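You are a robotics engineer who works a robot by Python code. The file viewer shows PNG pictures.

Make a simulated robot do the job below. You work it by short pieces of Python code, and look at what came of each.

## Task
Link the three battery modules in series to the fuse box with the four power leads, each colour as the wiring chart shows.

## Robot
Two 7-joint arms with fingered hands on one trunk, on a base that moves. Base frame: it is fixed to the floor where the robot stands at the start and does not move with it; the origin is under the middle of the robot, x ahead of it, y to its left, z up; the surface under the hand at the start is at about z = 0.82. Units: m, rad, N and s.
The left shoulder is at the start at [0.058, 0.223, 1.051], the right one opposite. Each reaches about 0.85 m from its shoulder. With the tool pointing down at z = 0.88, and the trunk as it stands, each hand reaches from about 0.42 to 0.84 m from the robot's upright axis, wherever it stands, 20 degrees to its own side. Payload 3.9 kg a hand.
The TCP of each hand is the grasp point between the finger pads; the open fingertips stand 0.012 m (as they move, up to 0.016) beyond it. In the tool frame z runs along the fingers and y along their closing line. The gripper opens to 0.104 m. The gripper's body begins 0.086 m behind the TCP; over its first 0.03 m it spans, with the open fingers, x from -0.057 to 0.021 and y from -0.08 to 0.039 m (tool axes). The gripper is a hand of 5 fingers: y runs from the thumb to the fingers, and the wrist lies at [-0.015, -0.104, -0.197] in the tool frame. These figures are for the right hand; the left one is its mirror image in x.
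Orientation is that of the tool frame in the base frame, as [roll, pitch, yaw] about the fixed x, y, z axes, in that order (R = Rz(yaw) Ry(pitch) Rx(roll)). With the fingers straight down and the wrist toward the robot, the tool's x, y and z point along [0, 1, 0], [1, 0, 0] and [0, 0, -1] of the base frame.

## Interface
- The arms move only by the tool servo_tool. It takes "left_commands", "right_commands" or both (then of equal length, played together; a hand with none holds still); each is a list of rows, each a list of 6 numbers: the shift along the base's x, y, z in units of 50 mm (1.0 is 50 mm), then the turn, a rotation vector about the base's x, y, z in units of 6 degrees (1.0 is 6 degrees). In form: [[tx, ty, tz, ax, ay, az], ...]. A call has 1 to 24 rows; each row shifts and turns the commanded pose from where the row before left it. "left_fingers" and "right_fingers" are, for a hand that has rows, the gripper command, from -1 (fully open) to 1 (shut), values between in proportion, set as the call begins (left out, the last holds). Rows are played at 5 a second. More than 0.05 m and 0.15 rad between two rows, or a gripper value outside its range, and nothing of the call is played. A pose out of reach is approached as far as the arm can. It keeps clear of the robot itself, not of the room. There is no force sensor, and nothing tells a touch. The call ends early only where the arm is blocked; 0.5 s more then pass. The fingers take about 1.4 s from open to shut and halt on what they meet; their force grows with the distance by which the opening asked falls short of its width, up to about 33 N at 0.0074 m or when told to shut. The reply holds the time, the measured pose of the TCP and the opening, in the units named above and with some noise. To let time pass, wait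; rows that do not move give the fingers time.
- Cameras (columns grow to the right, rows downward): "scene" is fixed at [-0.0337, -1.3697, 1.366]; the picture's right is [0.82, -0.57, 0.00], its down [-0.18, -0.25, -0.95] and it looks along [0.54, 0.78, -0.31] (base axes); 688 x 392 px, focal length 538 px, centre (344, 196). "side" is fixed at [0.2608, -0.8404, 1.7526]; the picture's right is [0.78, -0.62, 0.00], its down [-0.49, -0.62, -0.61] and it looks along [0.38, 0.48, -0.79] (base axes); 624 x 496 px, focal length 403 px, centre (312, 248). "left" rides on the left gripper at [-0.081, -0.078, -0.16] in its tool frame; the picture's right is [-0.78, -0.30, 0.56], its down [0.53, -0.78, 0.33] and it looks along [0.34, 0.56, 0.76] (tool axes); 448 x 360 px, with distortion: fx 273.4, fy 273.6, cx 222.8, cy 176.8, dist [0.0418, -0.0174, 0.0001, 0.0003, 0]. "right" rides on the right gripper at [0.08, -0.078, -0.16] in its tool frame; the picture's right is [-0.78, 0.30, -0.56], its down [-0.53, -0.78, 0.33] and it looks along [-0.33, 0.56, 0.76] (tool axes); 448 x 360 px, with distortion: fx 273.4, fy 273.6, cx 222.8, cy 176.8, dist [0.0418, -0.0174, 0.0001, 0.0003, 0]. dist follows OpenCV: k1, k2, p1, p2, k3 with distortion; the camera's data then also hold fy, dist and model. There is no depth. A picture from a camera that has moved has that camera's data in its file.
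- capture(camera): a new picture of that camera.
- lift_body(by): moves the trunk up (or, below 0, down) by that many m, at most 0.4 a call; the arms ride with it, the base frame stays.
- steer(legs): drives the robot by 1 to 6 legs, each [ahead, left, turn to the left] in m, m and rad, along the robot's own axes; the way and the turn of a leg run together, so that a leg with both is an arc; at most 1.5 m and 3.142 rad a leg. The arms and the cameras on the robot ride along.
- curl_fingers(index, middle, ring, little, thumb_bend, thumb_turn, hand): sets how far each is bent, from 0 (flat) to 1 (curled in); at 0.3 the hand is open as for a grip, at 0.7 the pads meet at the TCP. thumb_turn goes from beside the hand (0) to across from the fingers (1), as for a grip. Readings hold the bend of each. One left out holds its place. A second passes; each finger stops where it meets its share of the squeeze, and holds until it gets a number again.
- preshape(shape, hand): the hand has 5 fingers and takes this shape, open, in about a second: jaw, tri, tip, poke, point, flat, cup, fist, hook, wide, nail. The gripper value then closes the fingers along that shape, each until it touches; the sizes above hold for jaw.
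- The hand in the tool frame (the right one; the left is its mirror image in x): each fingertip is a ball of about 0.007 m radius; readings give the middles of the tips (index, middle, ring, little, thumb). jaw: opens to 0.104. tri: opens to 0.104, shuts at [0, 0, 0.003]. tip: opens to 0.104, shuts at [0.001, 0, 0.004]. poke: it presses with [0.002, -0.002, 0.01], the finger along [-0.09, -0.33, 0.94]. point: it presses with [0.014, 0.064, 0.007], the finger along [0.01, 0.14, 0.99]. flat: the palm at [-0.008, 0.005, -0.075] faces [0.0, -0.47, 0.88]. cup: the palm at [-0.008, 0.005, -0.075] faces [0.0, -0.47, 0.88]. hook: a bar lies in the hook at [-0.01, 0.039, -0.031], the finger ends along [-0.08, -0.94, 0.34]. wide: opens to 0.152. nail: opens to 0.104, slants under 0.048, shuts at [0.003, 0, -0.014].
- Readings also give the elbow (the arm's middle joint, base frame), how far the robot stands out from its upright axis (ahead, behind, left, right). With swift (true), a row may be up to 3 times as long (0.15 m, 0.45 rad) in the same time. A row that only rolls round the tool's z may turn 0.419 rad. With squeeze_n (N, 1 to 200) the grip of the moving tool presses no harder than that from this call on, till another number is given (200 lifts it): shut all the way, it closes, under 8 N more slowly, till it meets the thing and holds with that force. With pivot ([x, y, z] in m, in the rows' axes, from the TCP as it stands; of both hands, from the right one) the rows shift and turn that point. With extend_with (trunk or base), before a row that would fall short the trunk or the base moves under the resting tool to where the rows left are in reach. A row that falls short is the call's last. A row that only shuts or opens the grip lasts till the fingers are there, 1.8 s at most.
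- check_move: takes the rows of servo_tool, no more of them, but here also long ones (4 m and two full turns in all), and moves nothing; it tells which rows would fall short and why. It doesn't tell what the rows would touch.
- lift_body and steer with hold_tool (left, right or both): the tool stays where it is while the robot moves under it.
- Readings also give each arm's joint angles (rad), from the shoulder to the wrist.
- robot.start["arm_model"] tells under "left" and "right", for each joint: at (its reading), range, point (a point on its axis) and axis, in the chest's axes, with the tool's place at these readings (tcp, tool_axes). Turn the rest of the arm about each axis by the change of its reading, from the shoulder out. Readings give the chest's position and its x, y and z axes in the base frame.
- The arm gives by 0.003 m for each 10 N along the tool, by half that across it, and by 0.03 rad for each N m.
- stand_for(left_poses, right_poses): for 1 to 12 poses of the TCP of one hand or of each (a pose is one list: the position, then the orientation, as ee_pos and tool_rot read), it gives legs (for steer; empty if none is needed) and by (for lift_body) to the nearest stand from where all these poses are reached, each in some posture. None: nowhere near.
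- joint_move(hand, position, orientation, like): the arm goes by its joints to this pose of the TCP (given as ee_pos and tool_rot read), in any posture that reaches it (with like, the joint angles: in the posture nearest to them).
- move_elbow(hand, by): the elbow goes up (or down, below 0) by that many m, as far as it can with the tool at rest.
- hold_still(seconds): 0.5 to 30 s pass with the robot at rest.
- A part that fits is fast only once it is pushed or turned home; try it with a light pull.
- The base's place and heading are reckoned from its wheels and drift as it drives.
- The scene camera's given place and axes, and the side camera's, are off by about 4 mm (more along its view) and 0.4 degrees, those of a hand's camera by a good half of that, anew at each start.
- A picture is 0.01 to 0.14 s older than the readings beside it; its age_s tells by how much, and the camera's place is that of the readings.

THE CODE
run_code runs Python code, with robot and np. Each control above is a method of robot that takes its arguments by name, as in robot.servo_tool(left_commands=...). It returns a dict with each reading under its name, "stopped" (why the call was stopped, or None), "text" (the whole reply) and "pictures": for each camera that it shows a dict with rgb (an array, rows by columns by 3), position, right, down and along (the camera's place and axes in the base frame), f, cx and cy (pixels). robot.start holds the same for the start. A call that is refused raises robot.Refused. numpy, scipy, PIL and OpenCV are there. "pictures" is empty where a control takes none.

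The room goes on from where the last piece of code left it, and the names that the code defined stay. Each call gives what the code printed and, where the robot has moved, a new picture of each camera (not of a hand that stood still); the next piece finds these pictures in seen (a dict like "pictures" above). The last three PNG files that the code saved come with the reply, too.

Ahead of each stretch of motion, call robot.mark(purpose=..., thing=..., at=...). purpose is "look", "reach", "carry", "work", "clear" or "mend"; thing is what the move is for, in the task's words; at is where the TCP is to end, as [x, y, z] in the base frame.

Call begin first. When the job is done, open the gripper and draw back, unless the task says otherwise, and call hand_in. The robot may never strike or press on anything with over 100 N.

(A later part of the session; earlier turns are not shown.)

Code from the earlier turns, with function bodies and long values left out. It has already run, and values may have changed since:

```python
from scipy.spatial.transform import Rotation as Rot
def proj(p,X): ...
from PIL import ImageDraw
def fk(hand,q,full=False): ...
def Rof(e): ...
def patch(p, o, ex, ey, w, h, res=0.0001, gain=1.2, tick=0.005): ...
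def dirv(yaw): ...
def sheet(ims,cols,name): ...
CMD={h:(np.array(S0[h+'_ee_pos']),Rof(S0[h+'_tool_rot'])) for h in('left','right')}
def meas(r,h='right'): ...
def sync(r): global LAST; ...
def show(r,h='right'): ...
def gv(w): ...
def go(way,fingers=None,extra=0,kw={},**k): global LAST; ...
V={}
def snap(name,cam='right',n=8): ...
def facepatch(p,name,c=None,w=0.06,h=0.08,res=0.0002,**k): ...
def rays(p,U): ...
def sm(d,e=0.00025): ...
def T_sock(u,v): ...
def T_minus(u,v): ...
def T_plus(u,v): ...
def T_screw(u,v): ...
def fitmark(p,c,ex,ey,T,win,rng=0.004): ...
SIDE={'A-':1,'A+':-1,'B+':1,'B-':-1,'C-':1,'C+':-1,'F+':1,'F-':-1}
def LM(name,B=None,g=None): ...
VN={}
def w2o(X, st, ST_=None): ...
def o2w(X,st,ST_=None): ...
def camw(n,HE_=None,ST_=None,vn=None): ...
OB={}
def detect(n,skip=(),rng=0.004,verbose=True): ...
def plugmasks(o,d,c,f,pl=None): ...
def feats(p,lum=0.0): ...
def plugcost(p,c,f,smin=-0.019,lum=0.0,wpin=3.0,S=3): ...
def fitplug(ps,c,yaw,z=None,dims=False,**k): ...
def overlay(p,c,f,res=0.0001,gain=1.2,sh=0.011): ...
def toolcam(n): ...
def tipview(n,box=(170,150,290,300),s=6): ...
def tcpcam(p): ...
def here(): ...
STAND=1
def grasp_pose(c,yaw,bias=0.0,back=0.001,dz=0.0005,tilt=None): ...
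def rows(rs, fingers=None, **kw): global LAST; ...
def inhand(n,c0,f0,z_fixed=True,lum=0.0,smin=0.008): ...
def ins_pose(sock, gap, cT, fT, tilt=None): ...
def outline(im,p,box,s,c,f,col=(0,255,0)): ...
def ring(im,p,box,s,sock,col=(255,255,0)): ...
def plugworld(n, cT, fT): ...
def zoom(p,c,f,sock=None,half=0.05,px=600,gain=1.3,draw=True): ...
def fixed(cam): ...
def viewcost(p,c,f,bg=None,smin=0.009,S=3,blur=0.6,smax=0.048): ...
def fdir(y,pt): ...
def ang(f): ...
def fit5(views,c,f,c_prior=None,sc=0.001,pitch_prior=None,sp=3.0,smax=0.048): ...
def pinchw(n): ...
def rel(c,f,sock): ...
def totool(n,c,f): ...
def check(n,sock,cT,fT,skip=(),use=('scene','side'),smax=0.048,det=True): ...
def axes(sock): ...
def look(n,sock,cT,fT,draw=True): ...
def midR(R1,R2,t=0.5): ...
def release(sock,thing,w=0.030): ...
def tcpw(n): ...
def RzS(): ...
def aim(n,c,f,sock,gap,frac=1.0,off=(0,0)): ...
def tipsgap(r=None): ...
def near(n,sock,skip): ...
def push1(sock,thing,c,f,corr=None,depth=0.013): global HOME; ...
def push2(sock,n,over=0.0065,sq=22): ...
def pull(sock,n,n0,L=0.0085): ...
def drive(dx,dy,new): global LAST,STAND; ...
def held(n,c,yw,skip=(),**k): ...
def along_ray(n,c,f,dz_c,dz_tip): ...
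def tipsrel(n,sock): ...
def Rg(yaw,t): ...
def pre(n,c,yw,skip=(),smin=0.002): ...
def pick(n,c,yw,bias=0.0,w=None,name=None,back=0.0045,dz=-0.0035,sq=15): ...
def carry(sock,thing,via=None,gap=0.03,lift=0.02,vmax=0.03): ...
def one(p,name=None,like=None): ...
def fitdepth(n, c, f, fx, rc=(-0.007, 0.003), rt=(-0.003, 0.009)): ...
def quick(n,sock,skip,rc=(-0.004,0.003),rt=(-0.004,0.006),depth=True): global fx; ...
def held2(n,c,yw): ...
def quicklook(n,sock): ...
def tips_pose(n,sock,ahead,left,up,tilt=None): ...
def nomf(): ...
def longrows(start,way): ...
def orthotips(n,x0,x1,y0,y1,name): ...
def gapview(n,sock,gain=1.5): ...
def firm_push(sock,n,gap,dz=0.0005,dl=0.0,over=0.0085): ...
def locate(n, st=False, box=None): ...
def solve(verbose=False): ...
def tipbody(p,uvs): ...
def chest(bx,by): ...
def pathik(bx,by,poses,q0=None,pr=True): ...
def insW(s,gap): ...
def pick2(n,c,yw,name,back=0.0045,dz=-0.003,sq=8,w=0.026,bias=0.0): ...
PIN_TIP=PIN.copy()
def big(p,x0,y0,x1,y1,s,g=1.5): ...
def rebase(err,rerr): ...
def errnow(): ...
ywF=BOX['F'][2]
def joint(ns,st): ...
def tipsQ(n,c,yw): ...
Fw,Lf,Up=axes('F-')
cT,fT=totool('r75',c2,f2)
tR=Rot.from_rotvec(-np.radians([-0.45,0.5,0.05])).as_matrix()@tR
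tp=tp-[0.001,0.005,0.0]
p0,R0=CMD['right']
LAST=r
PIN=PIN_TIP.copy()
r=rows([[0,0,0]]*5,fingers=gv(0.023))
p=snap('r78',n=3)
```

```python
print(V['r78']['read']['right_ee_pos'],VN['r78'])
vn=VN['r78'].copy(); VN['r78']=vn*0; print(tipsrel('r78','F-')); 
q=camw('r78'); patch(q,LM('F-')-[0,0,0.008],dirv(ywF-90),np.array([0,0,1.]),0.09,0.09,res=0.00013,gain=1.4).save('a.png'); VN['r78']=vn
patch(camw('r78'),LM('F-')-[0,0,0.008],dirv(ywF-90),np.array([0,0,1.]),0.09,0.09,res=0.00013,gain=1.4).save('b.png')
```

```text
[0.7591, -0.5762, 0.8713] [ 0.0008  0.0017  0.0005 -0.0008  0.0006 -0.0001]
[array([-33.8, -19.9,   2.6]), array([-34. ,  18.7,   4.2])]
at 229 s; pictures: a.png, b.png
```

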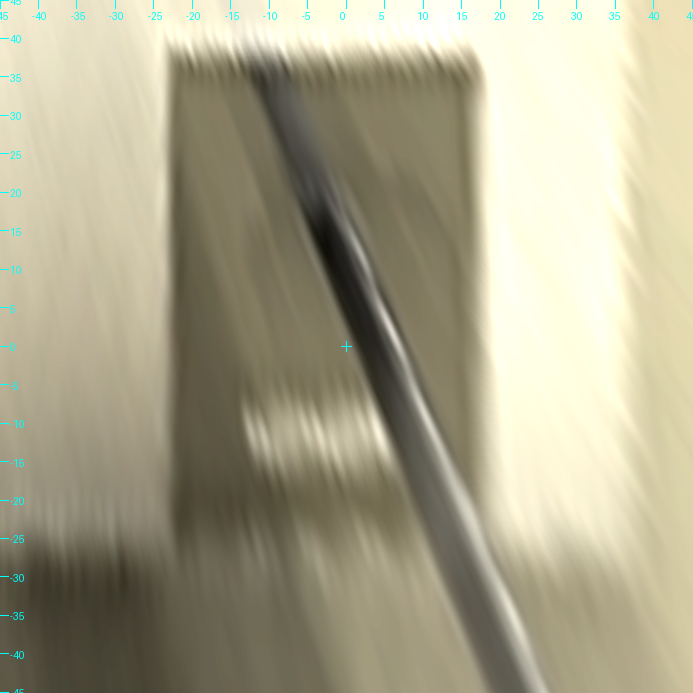

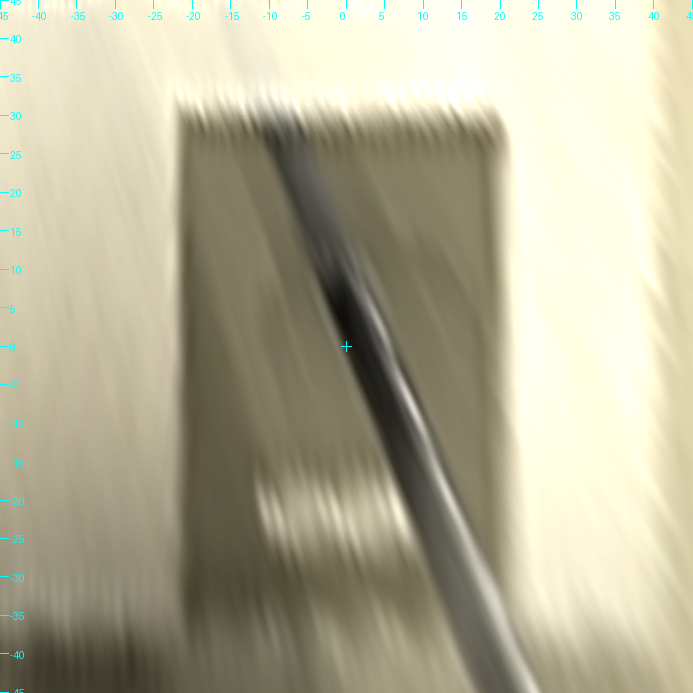

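```python
rr=[robot.capture(camera='right') for i in range(3)]
print([r.get('right_ee_pos') for r in rr],[r['pictures']['right']['position'] for r in rr]); print(V['r78']['position'],V['r78']['sd'])
pm,Rm=meas(LAST); print(pm+Rm@np.array([0.08,-0.078,-0.16]),toolcam('r78')['position'])
for n in('r75','r74','r73'):
    pm,Rm=meas(V[n]['read']); print(n,V[n]['position']-(pm+Rm@np.array([0.08,-0.078,-0.16])),tcpw(n)[0]-o2w(pm,4))
pm,Rm=meas(LAST); print(V['r78']['position']-(pm+Rm@np.array([0.08,-0.078,-0.16])),tcpw('r78')[0]-o2w(pm,4))
```

```text
[None, None, None] [array([ 0.7669, -0.4995,  1.0523]), array([ 0.7669, -0.4995,  1.0523]), array([ 0.7669, -0.4995,  1.0523])]
[ 0.7669 -0.4995  1.0523] [0. 0. 0.]
[ 0.7661 -0.4992  1.0505] [ 0.0792 -0.0745 -0.1569]
r75 [ 0.0003  0.0004 -0.0015] [-0.0014  0.0007 -0.0003]
r74 [ 0.0009  0.0001 -0.0021] [-0.0011  0.0002 -0.001 ]
r73 [-0.0012  0.0003 -0.0015] [-0.002   0.0006  0.0002]
[ 0.0008 -0.0003  0.0018] [-0.0012  0.0007  0.002 ]
at 229 s; pictures: none, as the robot has not moved
```

```python
robot.mark(purpose='work',thing='black lead plug into Fuse-',at=list(map(float,CMD['right'][0]+0.016*Fw)))
r=rows([0.0025*Fw-0.0003*Up,0*Fw,0*Fw,0*Fw],fingers=1.0,squeeze_n=21); print(tipsgap(),r['right_fingertips'][0],r['right_fingertips'][4])
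if tipsgap()>0.020:
    r=rows([0.003*Fw]*4+[0.003*Fw,0.0025*Fw,0.0015*Fw,0*Fw]); print(tipsgap(),r['right_fingertips'][0],r['right_fingertips'][4])
p=snap('r79',n=3); p['stand']=STAND; VN['r79']=np.zeros(6); detect('r79',skip=tuple(SIDE))
if OB['r79']: locate('r79')
print(tipsrel('r79','F-')); gapview('r79','F-',2.0).save('a.png')
```

```text
t 229.8 stopped None right [ 0.7615 -0.5755  0.8738] err [0.9 5.6 2.4] rot err [-0.2   0.65 -0.11] w 0.011
  q [1.628, 0.995, -1.433, 1.319, 0.744, -1.497, 2.128] elbow [0.375, -0.5469, 1.0368] base [0.1184, -0.0544, 0.005] chest [0.1408, -0.0586, 1.0605]
0.024739037976445246 [0.0011, 0.0106, 0.004] [-0.0001, -0.0141, 0.0033]
t 231.6 stopped None right [ 0.7719 -0.5773  0.8749] err [-7.6  4.9  3.5] rot err [-0.27  1.11 -0.67] w 0.0104
  q [1.632, 0.941, -1.428, 1.225, 0.742, -1.487, 2.093] elbow [0.3889, -0.5328, 1.0359] base [0.1183, -0.0544, 0.005] chest [0.136, -0.0563, 1.0614]
0.02622841970077496 [0.0006, 0.0102, 0.0033] [-0.0077, -0.0146, 0.0013]
r79 FFR(0.81 -0.5 -0.5)
vn [-0.5  0.2 -0.1 -0.1 -0.4 -0.1] st [-4.4  1.9  5.8] rms 0.1 
[array([-21.1, -12.8,   2.7]), array([-29.2,  12.1,   1. ])]
at 232 s; pictures: scene, right, side, a.png
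```

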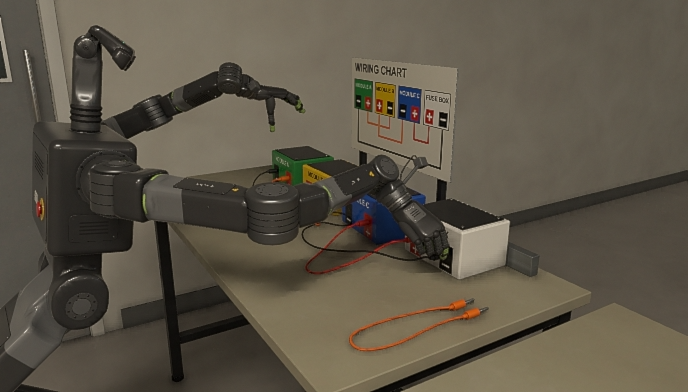

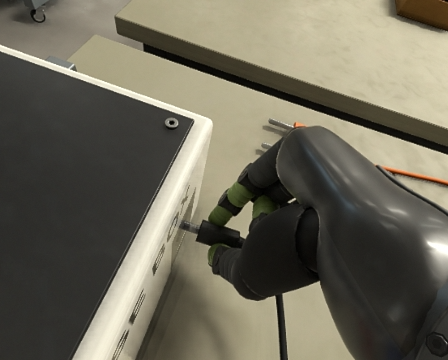

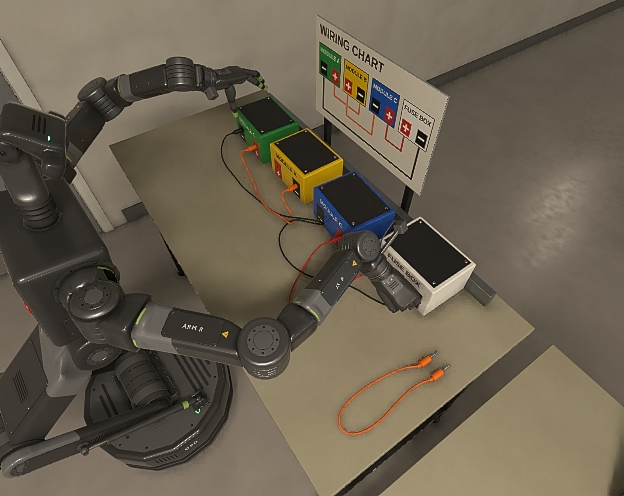

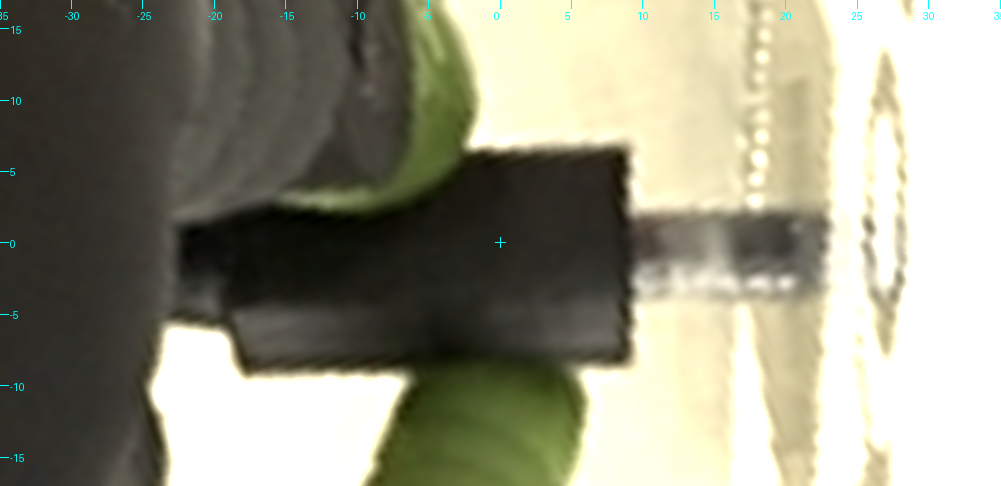

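```python
for n in('r78','r79'):
    rd=V[n]['read']; cR=np.array(rd['chest axes']).T; print(n,rd['chest position'],np.degrees(Rot.from_matrix(cR).as_euler('xyz')).round(2),rd['right_joint angles'],rd['robot x, y, heading'])
    a,b=fk('right',np.array(rd['right_joint angles']))[:2]; print('  fk',np.array(rd['chest position'])+cR@a,'in chest',a,rd['right_ee_pos'])
rd0=V['r78']['read']; cR_0=np.array(rd0['chest axes']).T; a,_=fk('right',np.array(V['r79']['read']['right_joint angles']))[:2]
print('arm only',np.array(rd0['chest position'])+cR_0@a, 'cmd',CMD['right'][0])
for n in('r61','r62'):
    if n in V:
        rd=V[n]['read']; print(n,rd['chest position'],np.degrees(Rot.from_matrix(np.array(rd['chest axes']).T).as_euler('xyz')).round(2),rd['right_fingertips'][4])
```

```text
r78 [0.1407, -0.0588, 1.0605] [0.05 9.4  0.34] [1.628, 1.002, -1.435, 1.333, 0.744, -1.501, 2.133] [0.1184, -0.0544, 0.005]
  fk [ 0.7593 -0.574   0.875 ] in chest [ 0.6375 -0.5189 -0.0821] [0.7591, -0.5762, 0.8713]
r79 [0.136, -0.0563, 1.0614] [-0.02  9.2   0.32] [1.632, 0.941, -1.428, 1.225, 0.742, -1.487, 2.093] [0.1183, -0.0544, 0.005]
  fk [ 0.7711 -0.5743  0.878 ] in chest [ 0.6533 -0.5215 -0.0802] [0.7719, -0.5773, 0.8749]
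arm only [ 0.7752 -0.5765  0.8743] cmd [ 0.7795 -0.5822  0.8714]
r61 [0.1247, 0.4282, 1.0593] [-0.06  9.44  0.05] [-0.001, -0.0143, 0.0027]
r62 [0.125, 0.4273, 1.0606] [-0.07  9.38  0.05] [-0.0033, -0.0122, 0.0024]
at 232 s; pictures: none, as the robot has not moved
```

```python
robot.mark(purpose='mend',thing='black lead plug in Fuse- (bound in the socket)',at=list(map(float,CMD['right'][0]-0.016*Fw)))
r=rows([-0.004*Fw,-0.004*Fw])
r=rows([-0.001*Fw,-0.003*Fw,-0.004*Fw+0.0005*Lf,0*Fw],fingers=gv(0.021),squeeze_n=12); print(r['right_fingertips'][0],r['right_fingertips'][4])
p=snap('r80',n=3); p['stand']=STAND; VN['r80']=np.zeros(6); detect('r80',skip=tuple(SIDE))
if OB['r80']: locate('r80')
print(tipsrel('r80','F-')); gapview('r80','F-',1.5).save('a.png')
```

```text
t 232.3 stopped None right [ 0.7721 -0.5774  0.8748] err [0.5 4.3 3.4] rot err [-0.26  0.59 -0.36] w 0.0104
  q [1.627, 0.958, -1.422, 1.255, 0.737, -1.489, 2.107] elbow [0.3829, -0.534, 1.0359] base [0.1186, -0.0545, 0.006] chest [0.1386, -0.0589, 1.0614]
t 233.6 stopped None right [ 0.7635 -0.5767  0.8719] err [-0.1  4.   0.5] rot err [-0.16  0.53 -0.14] w 0.0221
  q [1.618, 0.988, -1.419, 1.311, 0.735, -1.497, 2.122] elbow [0.3751, -0.5438, 1.0358] base [0.1184, -0.0544, 0.005] chest [0.14, -0.059, 1.0622]
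[-0.0001, 0.0173, 0.0039] [-0.003, -0.0187, 0.0034]
r80 FFR(0.80 1.6 0.4)
vn [ 1.5  0.2  0.3 -0.2  0.8  0.1] st [-4.4  1.9  5.8] rms 0.2 
[array([-30.5, -18.1,   0.5]), array([-33.2,  18. ,  -0.2])]
at 234 s; pictures: scene, right, side, a.png
```

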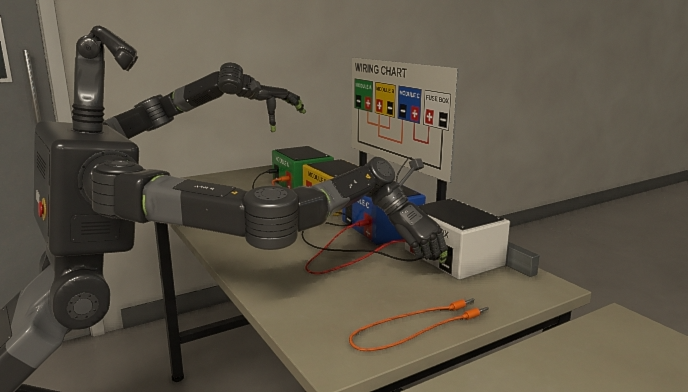

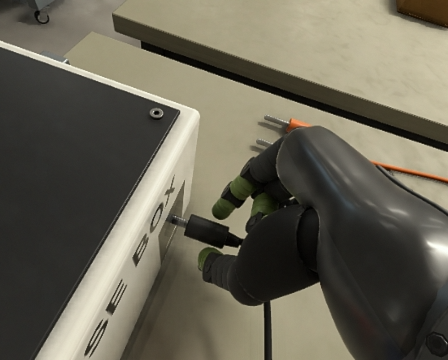

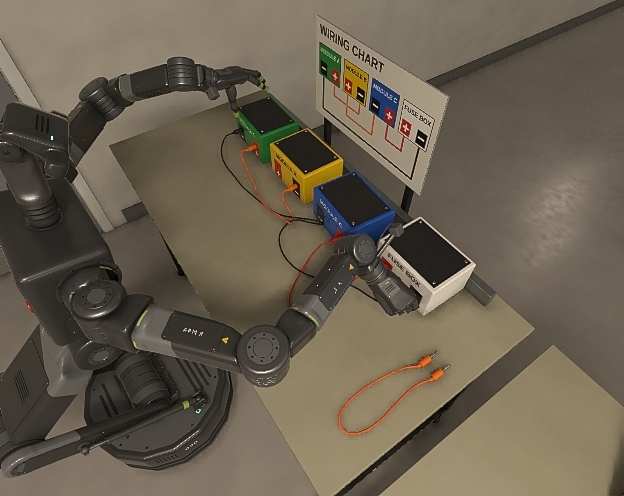

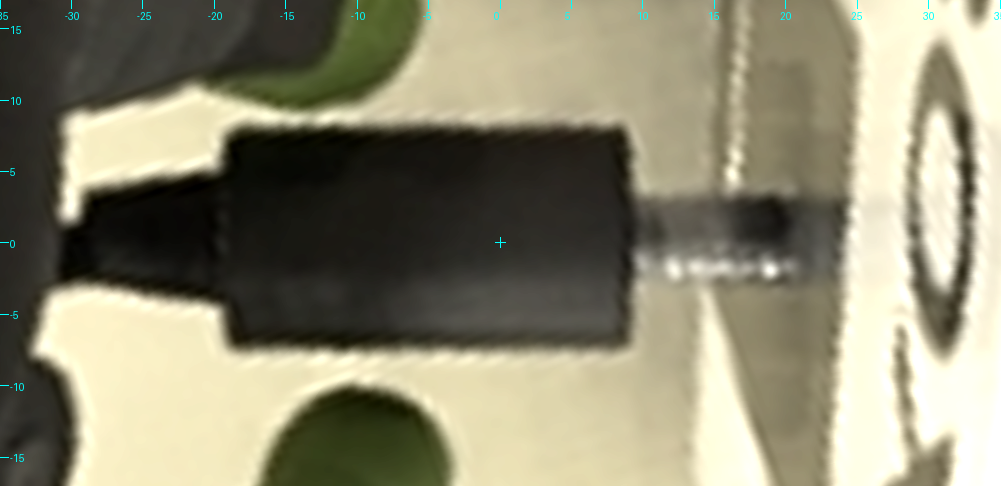

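```python
def rows6(rs,fingers=None,**kw):
    # rs: (shift m, rotvec rad)
    global LAST
    a=dict(kw)
    if fingers is not None: a['right_fingers']=fingers
    r=robot.servo_tool(right_commands=[[float(x) for x in np.r_[np.array(d)/0.05,np.array(w)/np.radians(6)]] for d,w in rs],**a); LAST=r
    if r['stopped']: print(r['text']); CMD['right']=here()
    else:
        p,R=CMD['right']
        for d,w in rs: p=p+d; R=Rot.from_rotvec(w).as_matrix()@R
        CMD['right']=(p,R)
    show(r); return r
def look(n,sock,gain=1.7):
    p=snap(n,n=3); p['stand']=STAND; VN[n]=np.zeros(6); detect(n,skip=tuple(SIDE))
    if OB[n]: locate(n)
    print(tipsrel(n,sock)); gapview(n,sock,gain).save('a.png')
robot.mark(purpose='work',thing='black lead plug into Fuse-',at=list(map(float,CMD['right'][0]+0.015*Fw)))
z3=np.zeros(3); wz=np.array([0,0,-np.radians(4.5)])
r=rows6([(0.0003*Fw,wz),(0.0003*Fw,wz)])
r=rows([z3]*4,fingers=1.0,squeeze_n=20); print(tipsgap(),r['right_fingertips'][0],r['right_fingertips'][4])
if tipsgap()>0.020:
    r=rows([0.002*Fw+0.0004*Lf,0.002*Fw+0.0004*Lf,0.002*Fw+0.0003*Lf,0.002*Fw]); print(tipsgap(),r['right_fingertips'][0],r['right_fingertips'][4])
look('r81','F-')
```

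```text
t 234.4 stopped None right [ 0.7661 -0.5763  0.8711] err [ 1.9  4.5 -0.3] rot err [0.02 0.76 0.06] w 0.0203
  q [1.621, 0.916, -1.41, 1.227, 0.717, -1.6, 2.22] elbow [0.3935, -0.5274, 1.0348] base [0.1184, -0.0544, 0.005] chest [0.1403, -0.0587, 1.0622]
t 236.9 stopped None right [ 0.7663 -0.5761  0.8713] err [ 2.1  4.7 -0.1] rot err [-0.03  0.77  0.32] w 0.0101
  q [1.621, 0.916, -1.41, 1.229, 0.719, -1.599, 2.218] elbow [0.3935, -0.5274, 1.0348] base [0.1184, -0.0544, 0.005] chest [0.1403, -0.0586, 1.0622]
0.023900836805434242 [0.0006, 0.0093, 0.0042] [-0.001, -0.0145, 0.0027]
t 238.0 stopped None right [ 0.7687 -0.5763  0.8725] err [-3.6  3.8  1.1] rot err [-0.15  0.92 -0.21] w 0.01
  q [1.621, 0.894, -1.41, 1.194, 0.712, -1.597, 2.213] elbow [0.3999, -0.5212, 1.0319] base [0.1182, -0.0544, 0.005] chest [0.1398, -0.0592, 1.0621]
0.024225193497679227 [0.0006, 0.0093, 0.0042] [-0.0032, -0.0146, 0.0031]
r81 FFR(0.79 1.3 -1.9)
vn [ 0.6  1.4  0.3 -0.7  0.4 -0.1] st [-4.4  1.9  5.8] rms 0.21 
[array([-26.8, -11.1,   0. ]), array([-26.8,  13.1,  -0.5])]
at 238 s; pictures: scene, right, side, a.png
```

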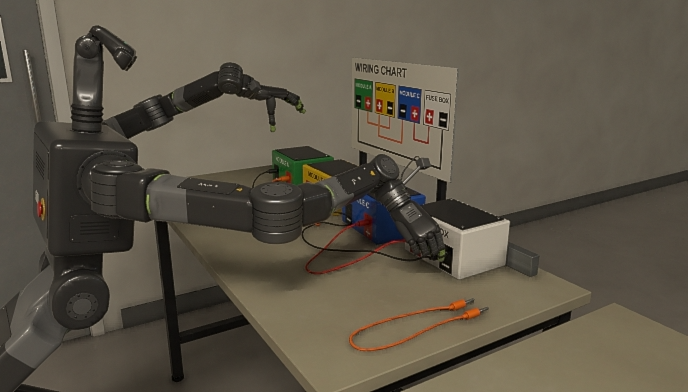

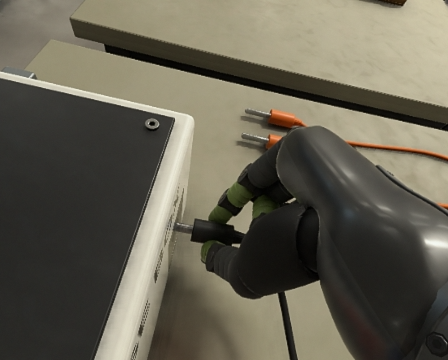

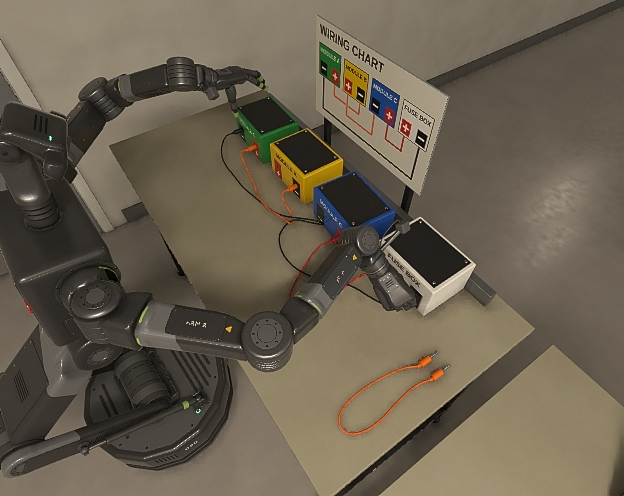

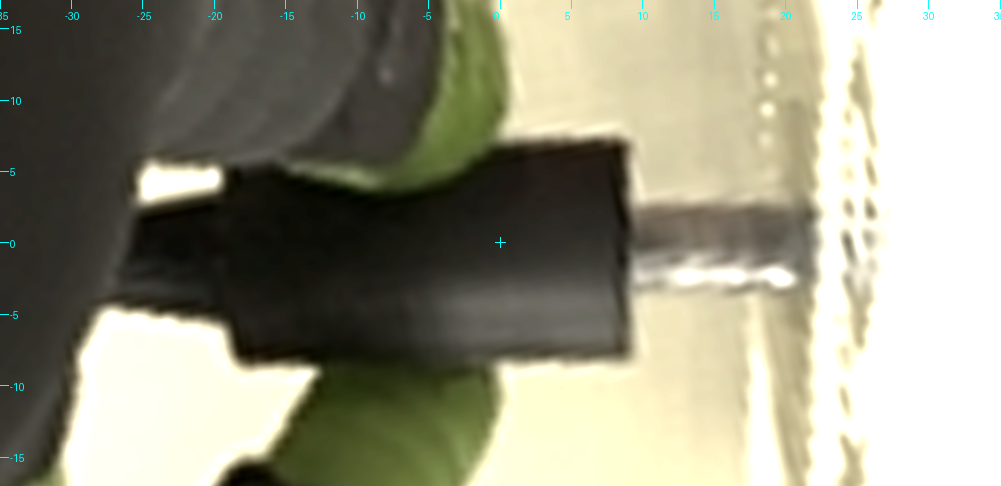

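```python
r=rows([0.0008*Lf,0.0008*Lf+0.0005*Fw,0.0005*Fw]); print(tipsgap(),r['right_fingertips'][0],r['right_fingertips'][4])
look('r82','F-'); sheet([gapview('r81','F-',1.7),gapview('r82','F-',1.7)],1,'a.png')
```

```text
t 238.9 stopped None right [ 0.7693 -0.5773  0.8716] err [-4.   1.3  0.2] rot err [-0.3   1.01 -0.35] w 0.01
  q [1.623, 0.888, -1.41, 1.187, 0.71, -1.599, 2.211] elbow [0.3966, -0.5191, 1.0348] base [0.1184, -0.0545, 0.005] chest [0.1398, -0.0594, 1.062]
0.024555447460797776 [0.0008, 0.0117, 0.004] [-0.003, -0.0125, 0.0023]
r82 FFR(0.79 1.1 0.6)
vn [ 1.1 -0.2  0.2  0.1  0.6  0.1] st [-4.4  1.9  5.8] rms 0.16 
[array([-26.1, -12.6,   0.5]), array([-26.3,  11.9,   0.4])]
at 239 s; pictures: scene, side, a.png
```

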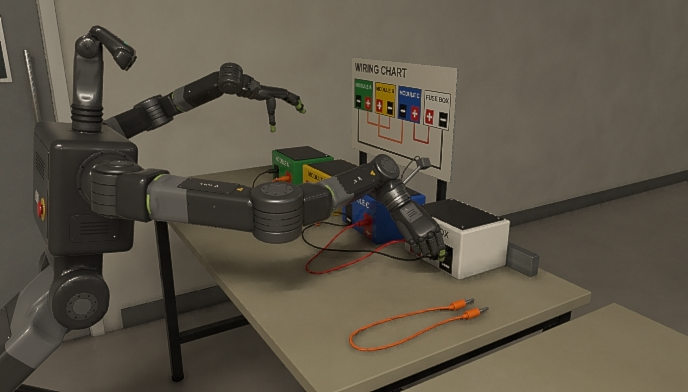

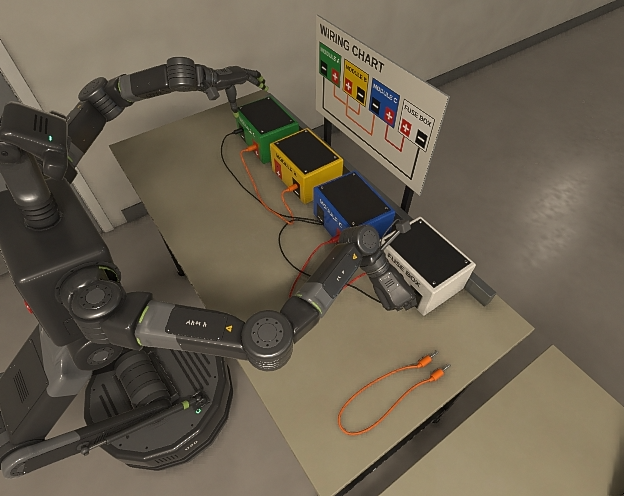

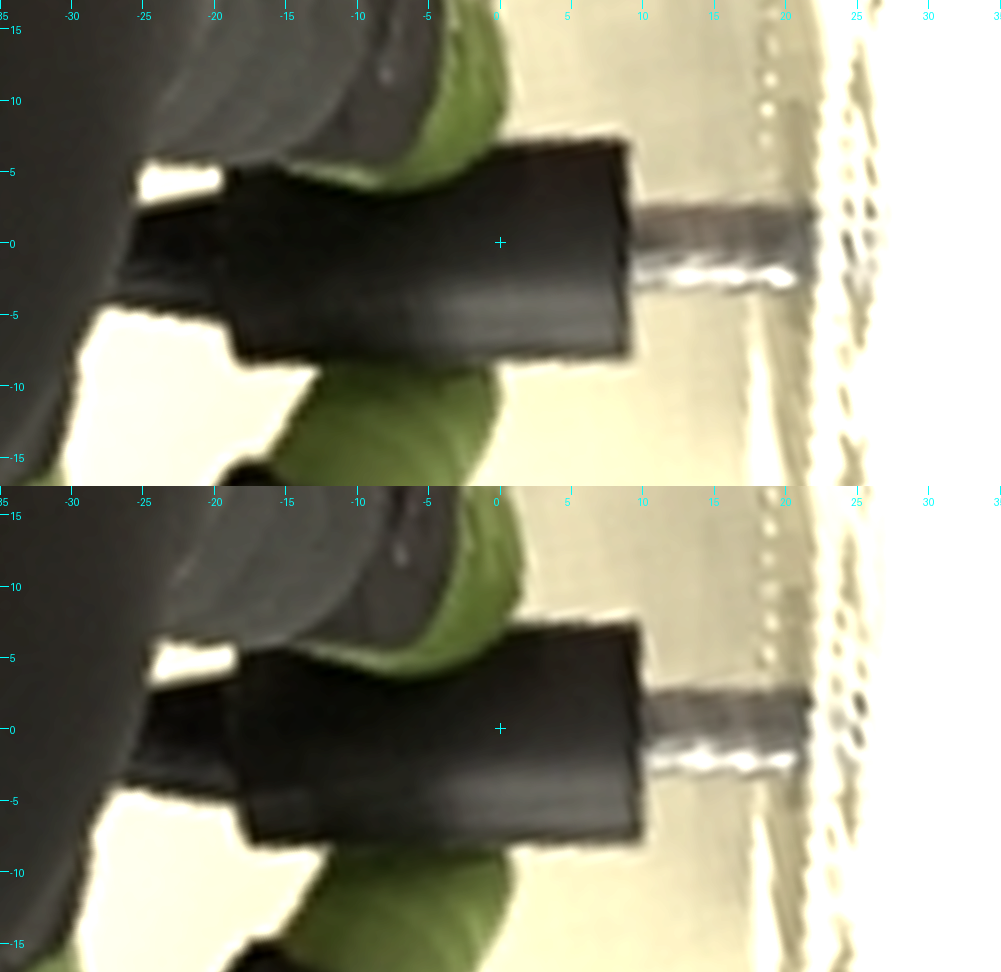

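```python
r=rows([0.0017*Fw+0.0003*Lf,0.0017*Fw+0.0002*Lf,0.0016*Fw]); print(tipsgap(),r['right_fingertips'][0],r['right_fingertips'][4])
look('r83','F-'); sheet([gapview('r82','F-',1.7),gapview('r83','F-',1.7)],1,'a.png')
```

```text
t 239.8 stopped None right [ 0.7757 -0.5765  0.8721] err [-2.7  1.9  0.7] rot err [-0.23  0.82 -0.23] w 0.0099
  q [1.623, 0.869, -1.408, 1.155, 0.707, -1.588, 2.204] elbow [0.4055, -0.5163, 1.0345] base [0.1185, -0.0544, 0.005] chest [0.1401, -0.0595, 1.0621]
0.025170419146291544 [0.0008, 0.0117, 0.004] [-0.0017, -0.0132, 0.0013]
r83 FFR(0.80 0.6 1.1)
vn [ 0.8 -0.6  0.   0.4  0.4  0.2] st [-4.4  1.9  5.8] rms 0.16 
[array([-20. , -11.7,  -0.2]), array([-19.4,  13.4,   1.2])]
at 240 s; pictures: scene, right, side, a.png
```

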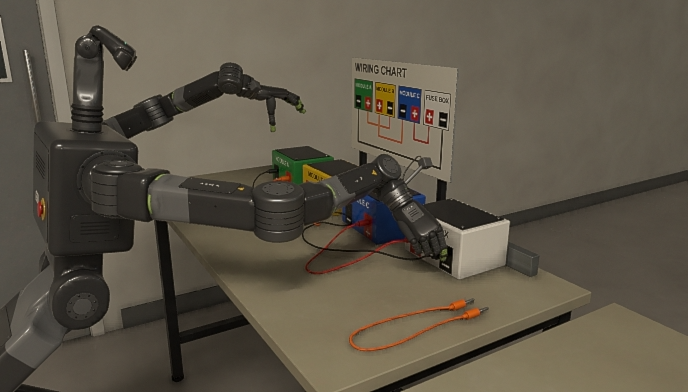

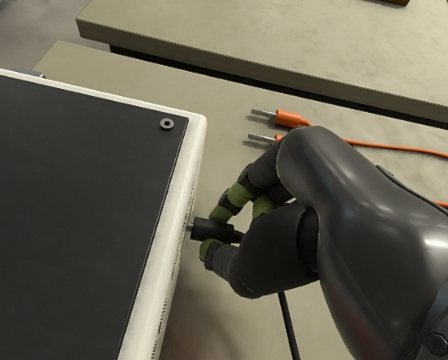

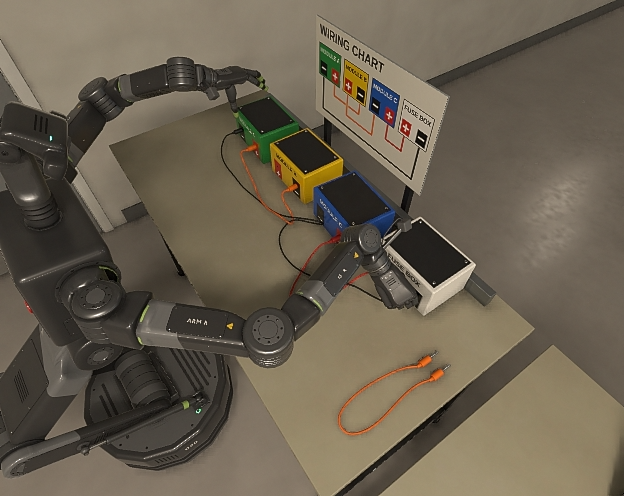

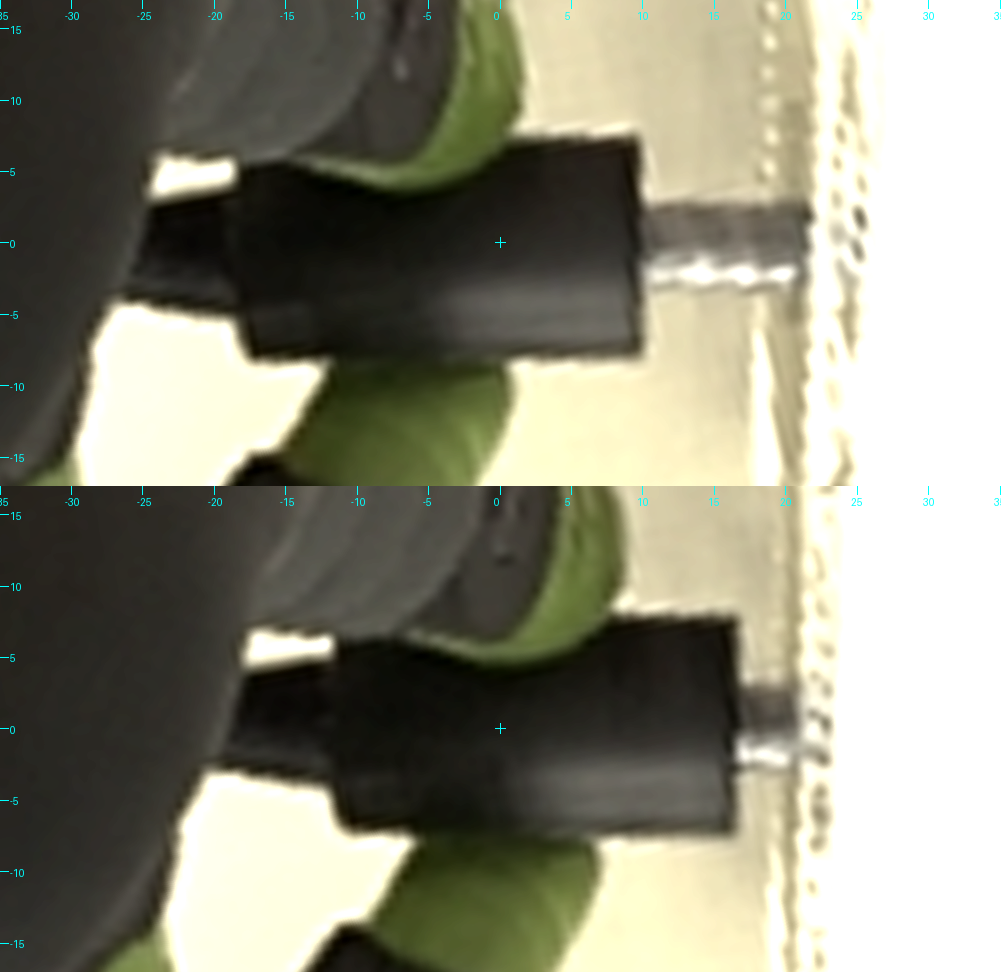

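```python
r=rows([0.002*Fw,0.002*Fw,0.0016*Fw,0.0012*Fw,0*Fw]); print(tipsgap(),r['right_fingertips'][0],r['right_fingertips'][4])
look('r84','F-'); sheet([gapview('r83','F-',1.7),gapview('r84','F-',1.7)],1,'a.png')
```

```text
t 240.9 stopped None right [ 0.7788 -0.5761  0.8713] err [-6.4  2.7 -0.1] rot err [-0.28  1.06 -0.35] w 0.0096
  q [1.625, 0.85, -1.407, 1.119, 0.705, -1.58, 2.189] elbow [0.4107, -0.511, 1.0314] base [0.1183, -0.0544, 0.005] chest [0.1393, -0.0591, 1.0621]
0.025170419146291544 [0.0008, 0.0117, 0.004] [-0.0017, -0.0132, 0.0013]
r84 FFR(0.81 1.3 0.1)
vn [ 1.1  0.2  0.2 -0.1  0.6  0.1] st [-4.4  1.9  5.8] rms 0.17 
[array([-15.7, -12.2,  -0.2]), array([-15. ,  12.9,   1.2])]
at 241 s; pictures: scene, right, side, a.png
```

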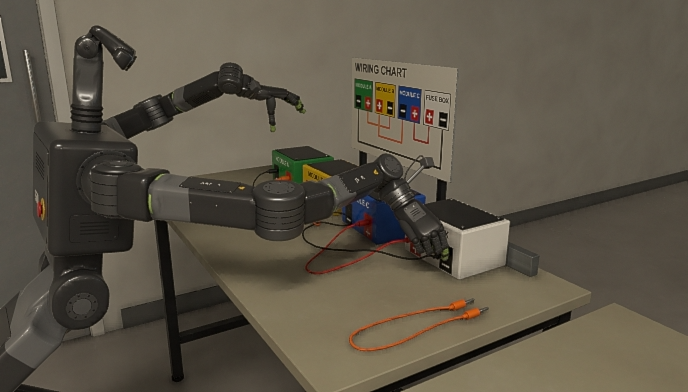

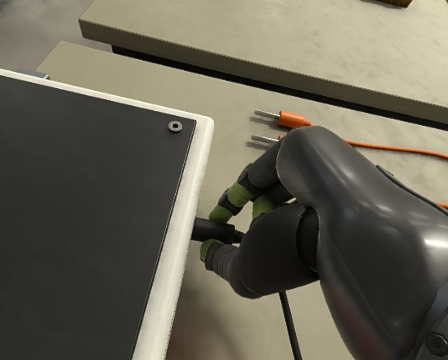

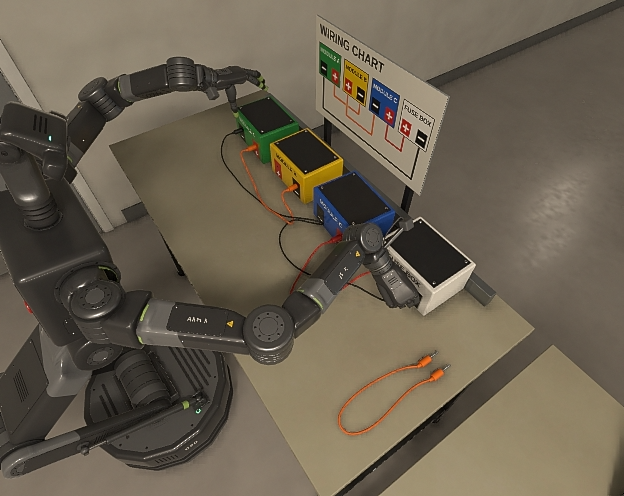

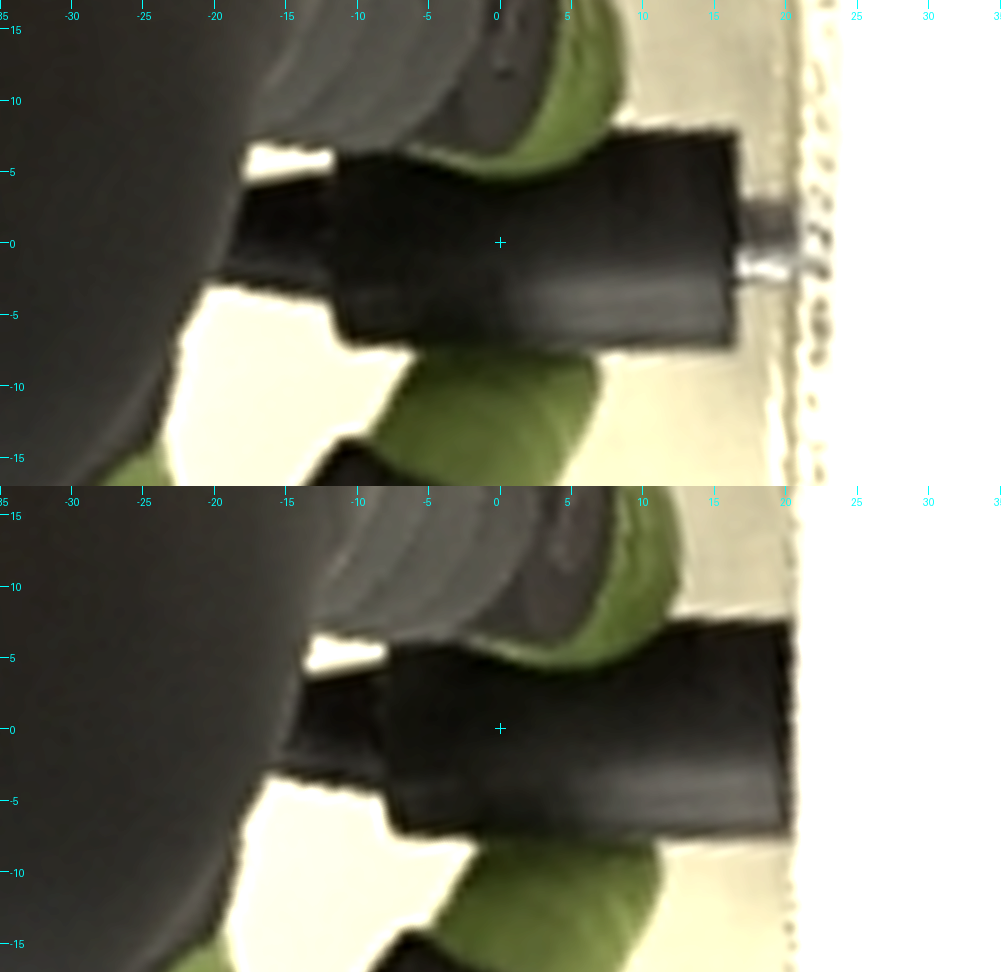

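```python
robot.mark(purpose='work',thing='black lead plug in Fuse- (light pull)',at=list(map(float,CMD['right'][0]-0.011*Fw)))
pull('F-','r85','r84',0.011); detect('r85',skip=tuple(SIDE))
if OB['r85']: locate('r85')
sheet([gapview('r84','F-',1.5),gapview('r85','F-',1.5)],1,'a.png'); print(tipsrel('r85','F-'))
```

```text
t 242.0 stopped None right [ 0.7759 -0.5754  0.8721] err [1.7 2.7 0.7] rot err [-0.26  0.65  0.17] w 0.0087
  q [1.635, 0.881, -1.435, 1.175, 0.719, -1.581, 2.215] elbow [0.4018, -0.5182, 1.0375] base [0.1187, -0.0545, 0.006] chest [0.1404, -0.0593, 1.0616]
[0.0015, 0.0116, 0.0042] [0.0011, -0.0135, 0.0024]
r85 FFR(0.79 0.4 1.9)
vn [ 0.8 -1.1 -0.   0.6  0.4  0.2] st [-4.4  1.9  5.8] rms 0.21 
[array([-18.5, -11.1,   0.7]), array([-15.7,  13.9,   2.2])]
at 242 s; pictures: scene, right, side, a.png
```

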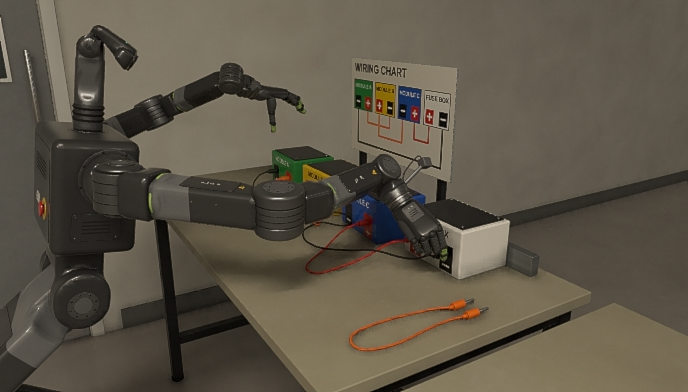

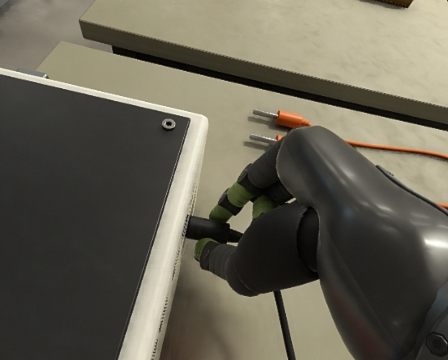

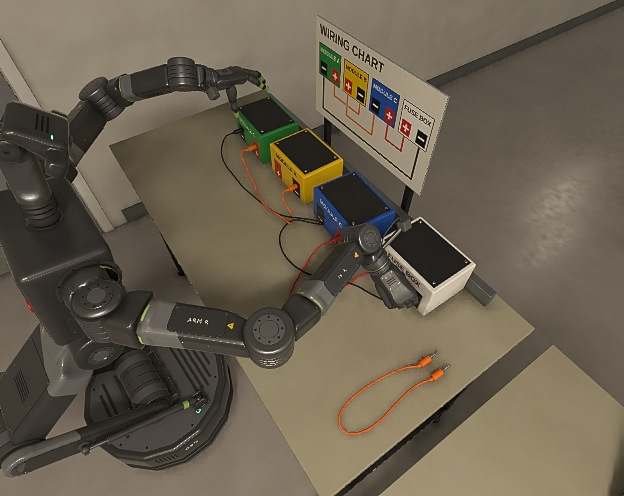

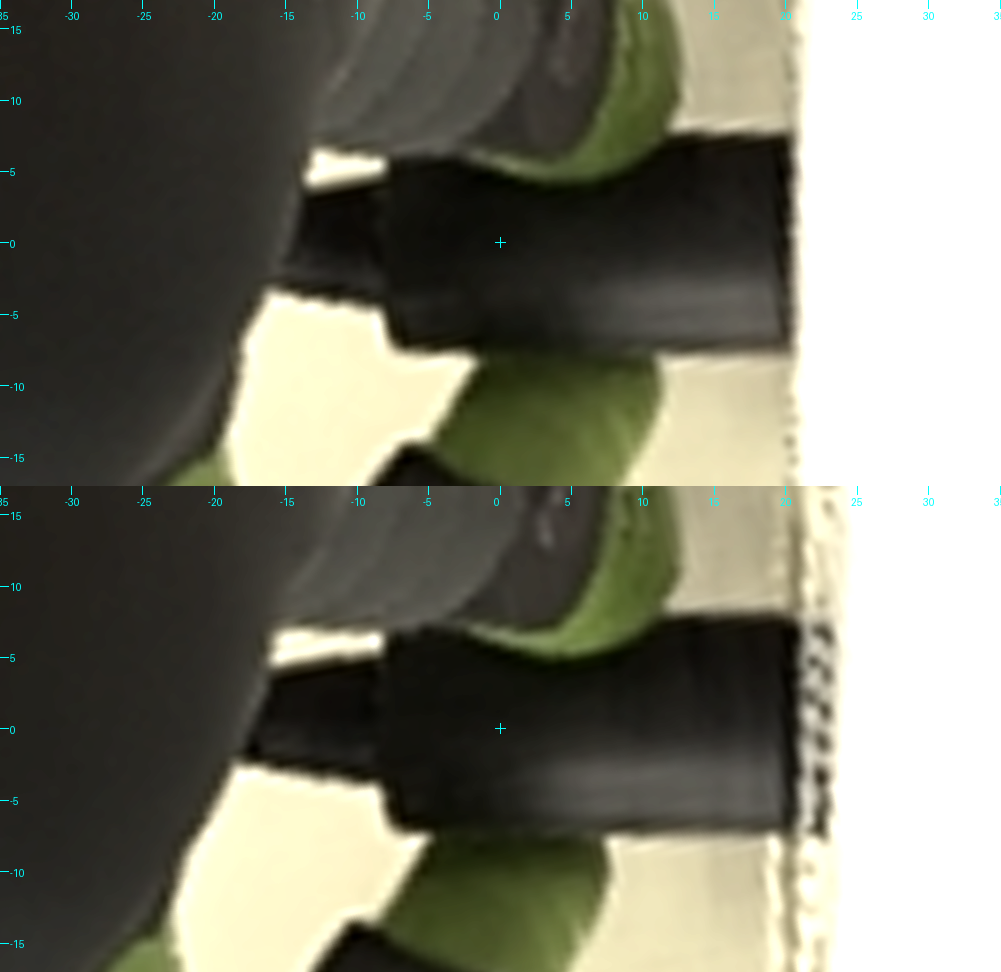

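```python
DONE=('C+','F+','A+','B-','A-','F-')
fs=fixed('scene'); fi=fixed('side')
def mk(p,box,s,pts,g=1.5):
    im=big(p,*box,s,g); d=ImageDraw.Draw(im)
    for X in pts:
        u,v=(proj(p,np.array(X))[0]-box[:2])*s; d.ellipse([u-4,v-4,u+4,v+4],outline=(0,255,0))
    return im
mk(fi,(225,120,365,290),7,[LM('C-'),LM('B+')]).save('a.png'); mk(fs,(270,190,400,285),8,[LM('C-'),LM('B+')]).save('b.png')
```

```text
at 242 s; pictures: a.png, b.png
```

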